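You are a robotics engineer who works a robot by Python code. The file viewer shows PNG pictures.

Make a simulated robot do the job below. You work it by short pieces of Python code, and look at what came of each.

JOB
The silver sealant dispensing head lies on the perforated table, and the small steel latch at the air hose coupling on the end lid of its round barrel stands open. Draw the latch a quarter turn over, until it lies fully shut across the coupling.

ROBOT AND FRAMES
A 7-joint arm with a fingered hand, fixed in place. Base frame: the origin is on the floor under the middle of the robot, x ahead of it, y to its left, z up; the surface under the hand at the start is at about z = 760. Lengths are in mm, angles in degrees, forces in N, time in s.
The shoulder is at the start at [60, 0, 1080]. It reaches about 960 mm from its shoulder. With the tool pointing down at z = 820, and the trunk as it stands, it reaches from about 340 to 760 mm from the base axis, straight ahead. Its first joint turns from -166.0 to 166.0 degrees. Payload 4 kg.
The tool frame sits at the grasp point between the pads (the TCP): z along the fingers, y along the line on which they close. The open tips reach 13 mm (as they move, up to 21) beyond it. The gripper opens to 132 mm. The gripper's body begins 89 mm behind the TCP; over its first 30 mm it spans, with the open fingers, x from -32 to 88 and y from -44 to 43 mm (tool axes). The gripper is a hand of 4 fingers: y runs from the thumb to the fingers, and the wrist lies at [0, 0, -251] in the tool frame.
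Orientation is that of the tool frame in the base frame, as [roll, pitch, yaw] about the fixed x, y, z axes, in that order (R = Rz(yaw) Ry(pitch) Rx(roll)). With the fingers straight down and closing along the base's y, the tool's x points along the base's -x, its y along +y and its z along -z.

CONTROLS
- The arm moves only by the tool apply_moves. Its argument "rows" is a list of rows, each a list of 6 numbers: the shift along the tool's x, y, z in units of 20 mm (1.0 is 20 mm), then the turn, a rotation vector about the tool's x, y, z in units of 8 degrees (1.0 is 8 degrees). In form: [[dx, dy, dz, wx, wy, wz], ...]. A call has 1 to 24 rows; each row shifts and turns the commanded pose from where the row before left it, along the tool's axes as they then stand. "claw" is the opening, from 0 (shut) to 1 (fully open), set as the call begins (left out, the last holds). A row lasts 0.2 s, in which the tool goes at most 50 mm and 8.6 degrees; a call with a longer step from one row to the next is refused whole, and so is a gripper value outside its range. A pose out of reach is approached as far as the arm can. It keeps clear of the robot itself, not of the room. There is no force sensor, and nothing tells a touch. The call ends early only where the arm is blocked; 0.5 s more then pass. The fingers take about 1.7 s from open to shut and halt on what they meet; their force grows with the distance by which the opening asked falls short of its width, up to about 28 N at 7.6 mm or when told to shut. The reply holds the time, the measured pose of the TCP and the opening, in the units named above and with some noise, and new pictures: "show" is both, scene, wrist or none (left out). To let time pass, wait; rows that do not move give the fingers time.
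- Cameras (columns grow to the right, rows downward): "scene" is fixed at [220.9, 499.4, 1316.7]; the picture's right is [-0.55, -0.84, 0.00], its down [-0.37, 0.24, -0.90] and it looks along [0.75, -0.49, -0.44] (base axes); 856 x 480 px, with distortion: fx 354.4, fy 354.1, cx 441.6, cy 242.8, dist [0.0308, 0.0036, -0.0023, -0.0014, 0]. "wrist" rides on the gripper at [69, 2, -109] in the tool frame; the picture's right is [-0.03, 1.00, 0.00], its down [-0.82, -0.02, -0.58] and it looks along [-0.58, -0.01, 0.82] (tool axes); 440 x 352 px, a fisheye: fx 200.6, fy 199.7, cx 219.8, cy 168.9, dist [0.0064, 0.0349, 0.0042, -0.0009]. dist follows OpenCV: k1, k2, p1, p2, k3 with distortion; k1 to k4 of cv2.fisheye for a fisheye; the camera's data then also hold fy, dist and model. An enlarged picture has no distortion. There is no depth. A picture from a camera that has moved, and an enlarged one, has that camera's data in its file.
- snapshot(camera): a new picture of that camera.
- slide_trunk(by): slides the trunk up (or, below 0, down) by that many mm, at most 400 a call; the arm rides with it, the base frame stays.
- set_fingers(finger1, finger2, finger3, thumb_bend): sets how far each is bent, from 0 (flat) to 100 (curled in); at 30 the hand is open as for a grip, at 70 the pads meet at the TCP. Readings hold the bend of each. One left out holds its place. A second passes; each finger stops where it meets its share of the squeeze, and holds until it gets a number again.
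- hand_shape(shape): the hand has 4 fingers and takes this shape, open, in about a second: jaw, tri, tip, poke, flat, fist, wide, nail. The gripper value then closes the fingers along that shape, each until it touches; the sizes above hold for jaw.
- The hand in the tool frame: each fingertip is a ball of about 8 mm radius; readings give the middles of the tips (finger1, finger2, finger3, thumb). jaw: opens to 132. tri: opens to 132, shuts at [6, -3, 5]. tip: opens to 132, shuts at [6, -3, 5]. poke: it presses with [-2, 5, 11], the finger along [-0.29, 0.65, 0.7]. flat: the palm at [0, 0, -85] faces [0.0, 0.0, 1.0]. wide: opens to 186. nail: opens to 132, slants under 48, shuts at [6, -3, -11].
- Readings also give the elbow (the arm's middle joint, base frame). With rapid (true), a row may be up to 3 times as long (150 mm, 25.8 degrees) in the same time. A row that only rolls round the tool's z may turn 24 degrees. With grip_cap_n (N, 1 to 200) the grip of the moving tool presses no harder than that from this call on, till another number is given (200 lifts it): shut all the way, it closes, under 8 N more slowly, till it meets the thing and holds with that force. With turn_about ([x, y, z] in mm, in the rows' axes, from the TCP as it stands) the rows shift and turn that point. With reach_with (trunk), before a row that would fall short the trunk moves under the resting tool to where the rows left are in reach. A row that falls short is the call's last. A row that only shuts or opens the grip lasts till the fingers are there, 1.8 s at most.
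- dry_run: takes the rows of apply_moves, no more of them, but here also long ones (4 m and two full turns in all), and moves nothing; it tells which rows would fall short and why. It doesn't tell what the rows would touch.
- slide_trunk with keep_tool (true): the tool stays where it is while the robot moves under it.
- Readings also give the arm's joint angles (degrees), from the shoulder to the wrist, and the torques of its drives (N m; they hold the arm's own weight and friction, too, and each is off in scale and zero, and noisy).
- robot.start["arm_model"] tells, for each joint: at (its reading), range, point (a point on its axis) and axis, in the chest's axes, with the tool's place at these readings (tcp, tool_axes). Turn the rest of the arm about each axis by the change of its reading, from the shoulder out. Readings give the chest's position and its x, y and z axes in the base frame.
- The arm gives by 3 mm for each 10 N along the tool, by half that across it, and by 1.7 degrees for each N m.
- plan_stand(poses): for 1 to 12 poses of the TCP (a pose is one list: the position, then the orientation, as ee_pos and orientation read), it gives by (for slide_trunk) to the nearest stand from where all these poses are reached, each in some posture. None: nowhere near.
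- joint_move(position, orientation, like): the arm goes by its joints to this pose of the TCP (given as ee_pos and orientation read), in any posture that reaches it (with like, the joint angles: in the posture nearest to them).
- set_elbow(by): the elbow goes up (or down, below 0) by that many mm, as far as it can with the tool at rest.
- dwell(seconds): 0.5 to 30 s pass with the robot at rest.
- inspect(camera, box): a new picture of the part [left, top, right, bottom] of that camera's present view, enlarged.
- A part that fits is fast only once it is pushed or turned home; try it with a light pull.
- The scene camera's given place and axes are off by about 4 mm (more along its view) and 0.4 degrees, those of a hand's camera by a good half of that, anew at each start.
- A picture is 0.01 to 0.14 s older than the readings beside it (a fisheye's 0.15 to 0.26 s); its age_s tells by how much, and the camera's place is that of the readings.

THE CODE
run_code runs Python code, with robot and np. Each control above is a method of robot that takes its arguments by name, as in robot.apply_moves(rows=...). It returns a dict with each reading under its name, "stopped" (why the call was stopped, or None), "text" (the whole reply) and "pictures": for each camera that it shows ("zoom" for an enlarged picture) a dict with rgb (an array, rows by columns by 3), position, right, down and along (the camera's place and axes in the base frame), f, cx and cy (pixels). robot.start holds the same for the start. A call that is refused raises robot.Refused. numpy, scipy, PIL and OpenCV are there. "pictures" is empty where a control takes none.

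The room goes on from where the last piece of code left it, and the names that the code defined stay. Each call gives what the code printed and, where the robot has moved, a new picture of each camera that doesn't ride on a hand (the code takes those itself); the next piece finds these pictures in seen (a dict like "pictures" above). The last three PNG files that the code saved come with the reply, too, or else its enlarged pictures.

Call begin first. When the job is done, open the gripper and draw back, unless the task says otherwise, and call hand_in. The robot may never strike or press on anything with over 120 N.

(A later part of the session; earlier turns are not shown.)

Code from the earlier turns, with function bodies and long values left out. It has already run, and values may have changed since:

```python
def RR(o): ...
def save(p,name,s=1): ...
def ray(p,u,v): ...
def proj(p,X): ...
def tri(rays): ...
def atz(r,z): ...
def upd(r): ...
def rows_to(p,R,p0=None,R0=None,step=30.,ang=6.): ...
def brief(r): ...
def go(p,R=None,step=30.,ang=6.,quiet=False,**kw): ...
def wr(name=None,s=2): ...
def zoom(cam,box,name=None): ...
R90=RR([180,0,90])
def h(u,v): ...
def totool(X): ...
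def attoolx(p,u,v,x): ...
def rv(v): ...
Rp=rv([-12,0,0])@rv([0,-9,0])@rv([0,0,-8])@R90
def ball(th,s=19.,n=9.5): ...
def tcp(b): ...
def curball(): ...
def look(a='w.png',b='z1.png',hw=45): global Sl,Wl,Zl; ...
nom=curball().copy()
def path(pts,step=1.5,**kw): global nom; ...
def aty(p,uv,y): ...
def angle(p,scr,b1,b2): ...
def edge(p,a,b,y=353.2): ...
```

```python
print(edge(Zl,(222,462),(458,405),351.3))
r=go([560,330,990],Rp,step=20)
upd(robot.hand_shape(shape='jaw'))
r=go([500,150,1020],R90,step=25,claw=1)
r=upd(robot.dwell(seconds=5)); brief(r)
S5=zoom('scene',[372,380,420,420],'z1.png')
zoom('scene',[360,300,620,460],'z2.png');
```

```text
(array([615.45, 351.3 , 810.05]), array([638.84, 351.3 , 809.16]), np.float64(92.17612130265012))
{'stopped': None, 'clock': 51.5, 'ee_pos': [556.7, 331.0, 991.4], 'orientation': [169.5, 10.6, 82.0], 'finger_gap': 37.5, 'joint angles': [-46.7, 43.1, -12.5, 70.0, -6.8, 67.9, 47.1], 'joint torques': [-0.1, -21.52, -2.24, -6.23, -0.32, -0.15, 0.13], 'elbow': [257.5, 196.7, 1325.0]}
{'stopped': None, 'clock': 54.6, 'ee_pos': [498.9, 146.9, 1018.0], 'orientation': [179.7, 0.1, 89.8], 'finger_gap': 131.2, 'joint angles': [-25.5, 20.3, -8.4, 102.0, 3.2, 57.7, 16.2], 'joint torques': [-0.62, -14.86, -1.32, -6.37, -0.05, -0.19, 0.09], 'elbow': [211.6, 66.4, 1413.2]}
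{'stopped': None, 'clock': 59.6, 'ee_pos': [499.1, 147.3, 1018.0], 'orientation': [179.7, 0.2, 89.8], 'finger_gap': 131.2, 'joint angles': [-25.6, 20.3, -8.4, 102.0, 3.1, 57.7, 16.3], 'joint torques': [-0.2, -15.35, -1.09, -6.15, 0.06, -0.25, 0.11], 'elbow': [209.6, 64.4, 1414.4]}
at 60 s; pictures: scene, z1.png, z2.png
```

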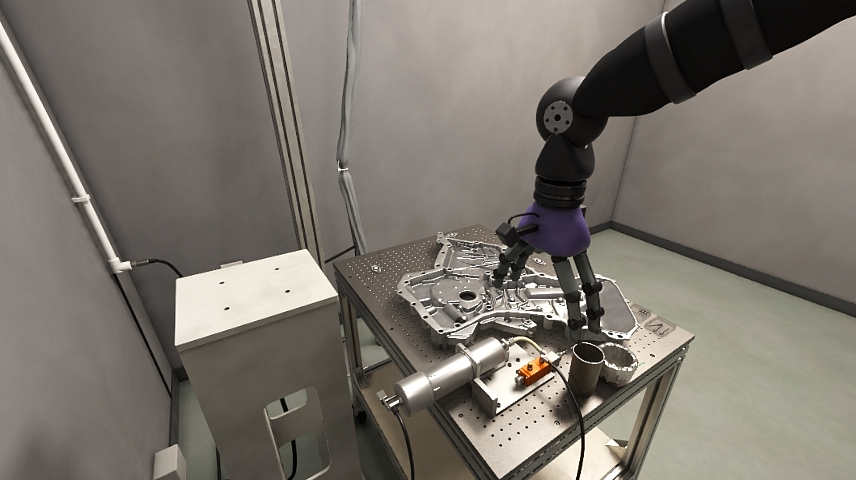

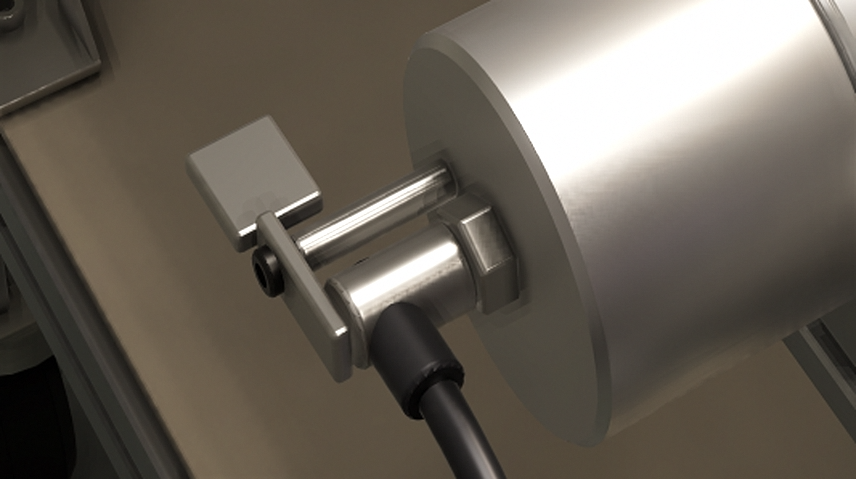

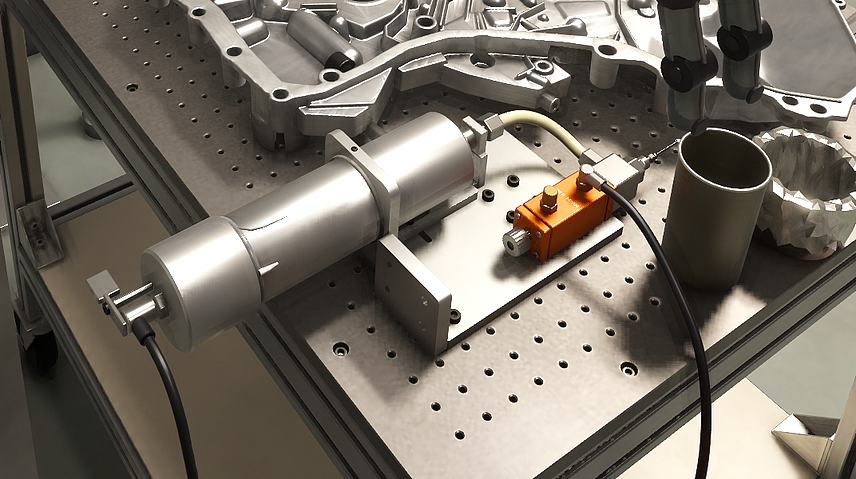

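Request:
hand_in()

```text
Handed in.
```

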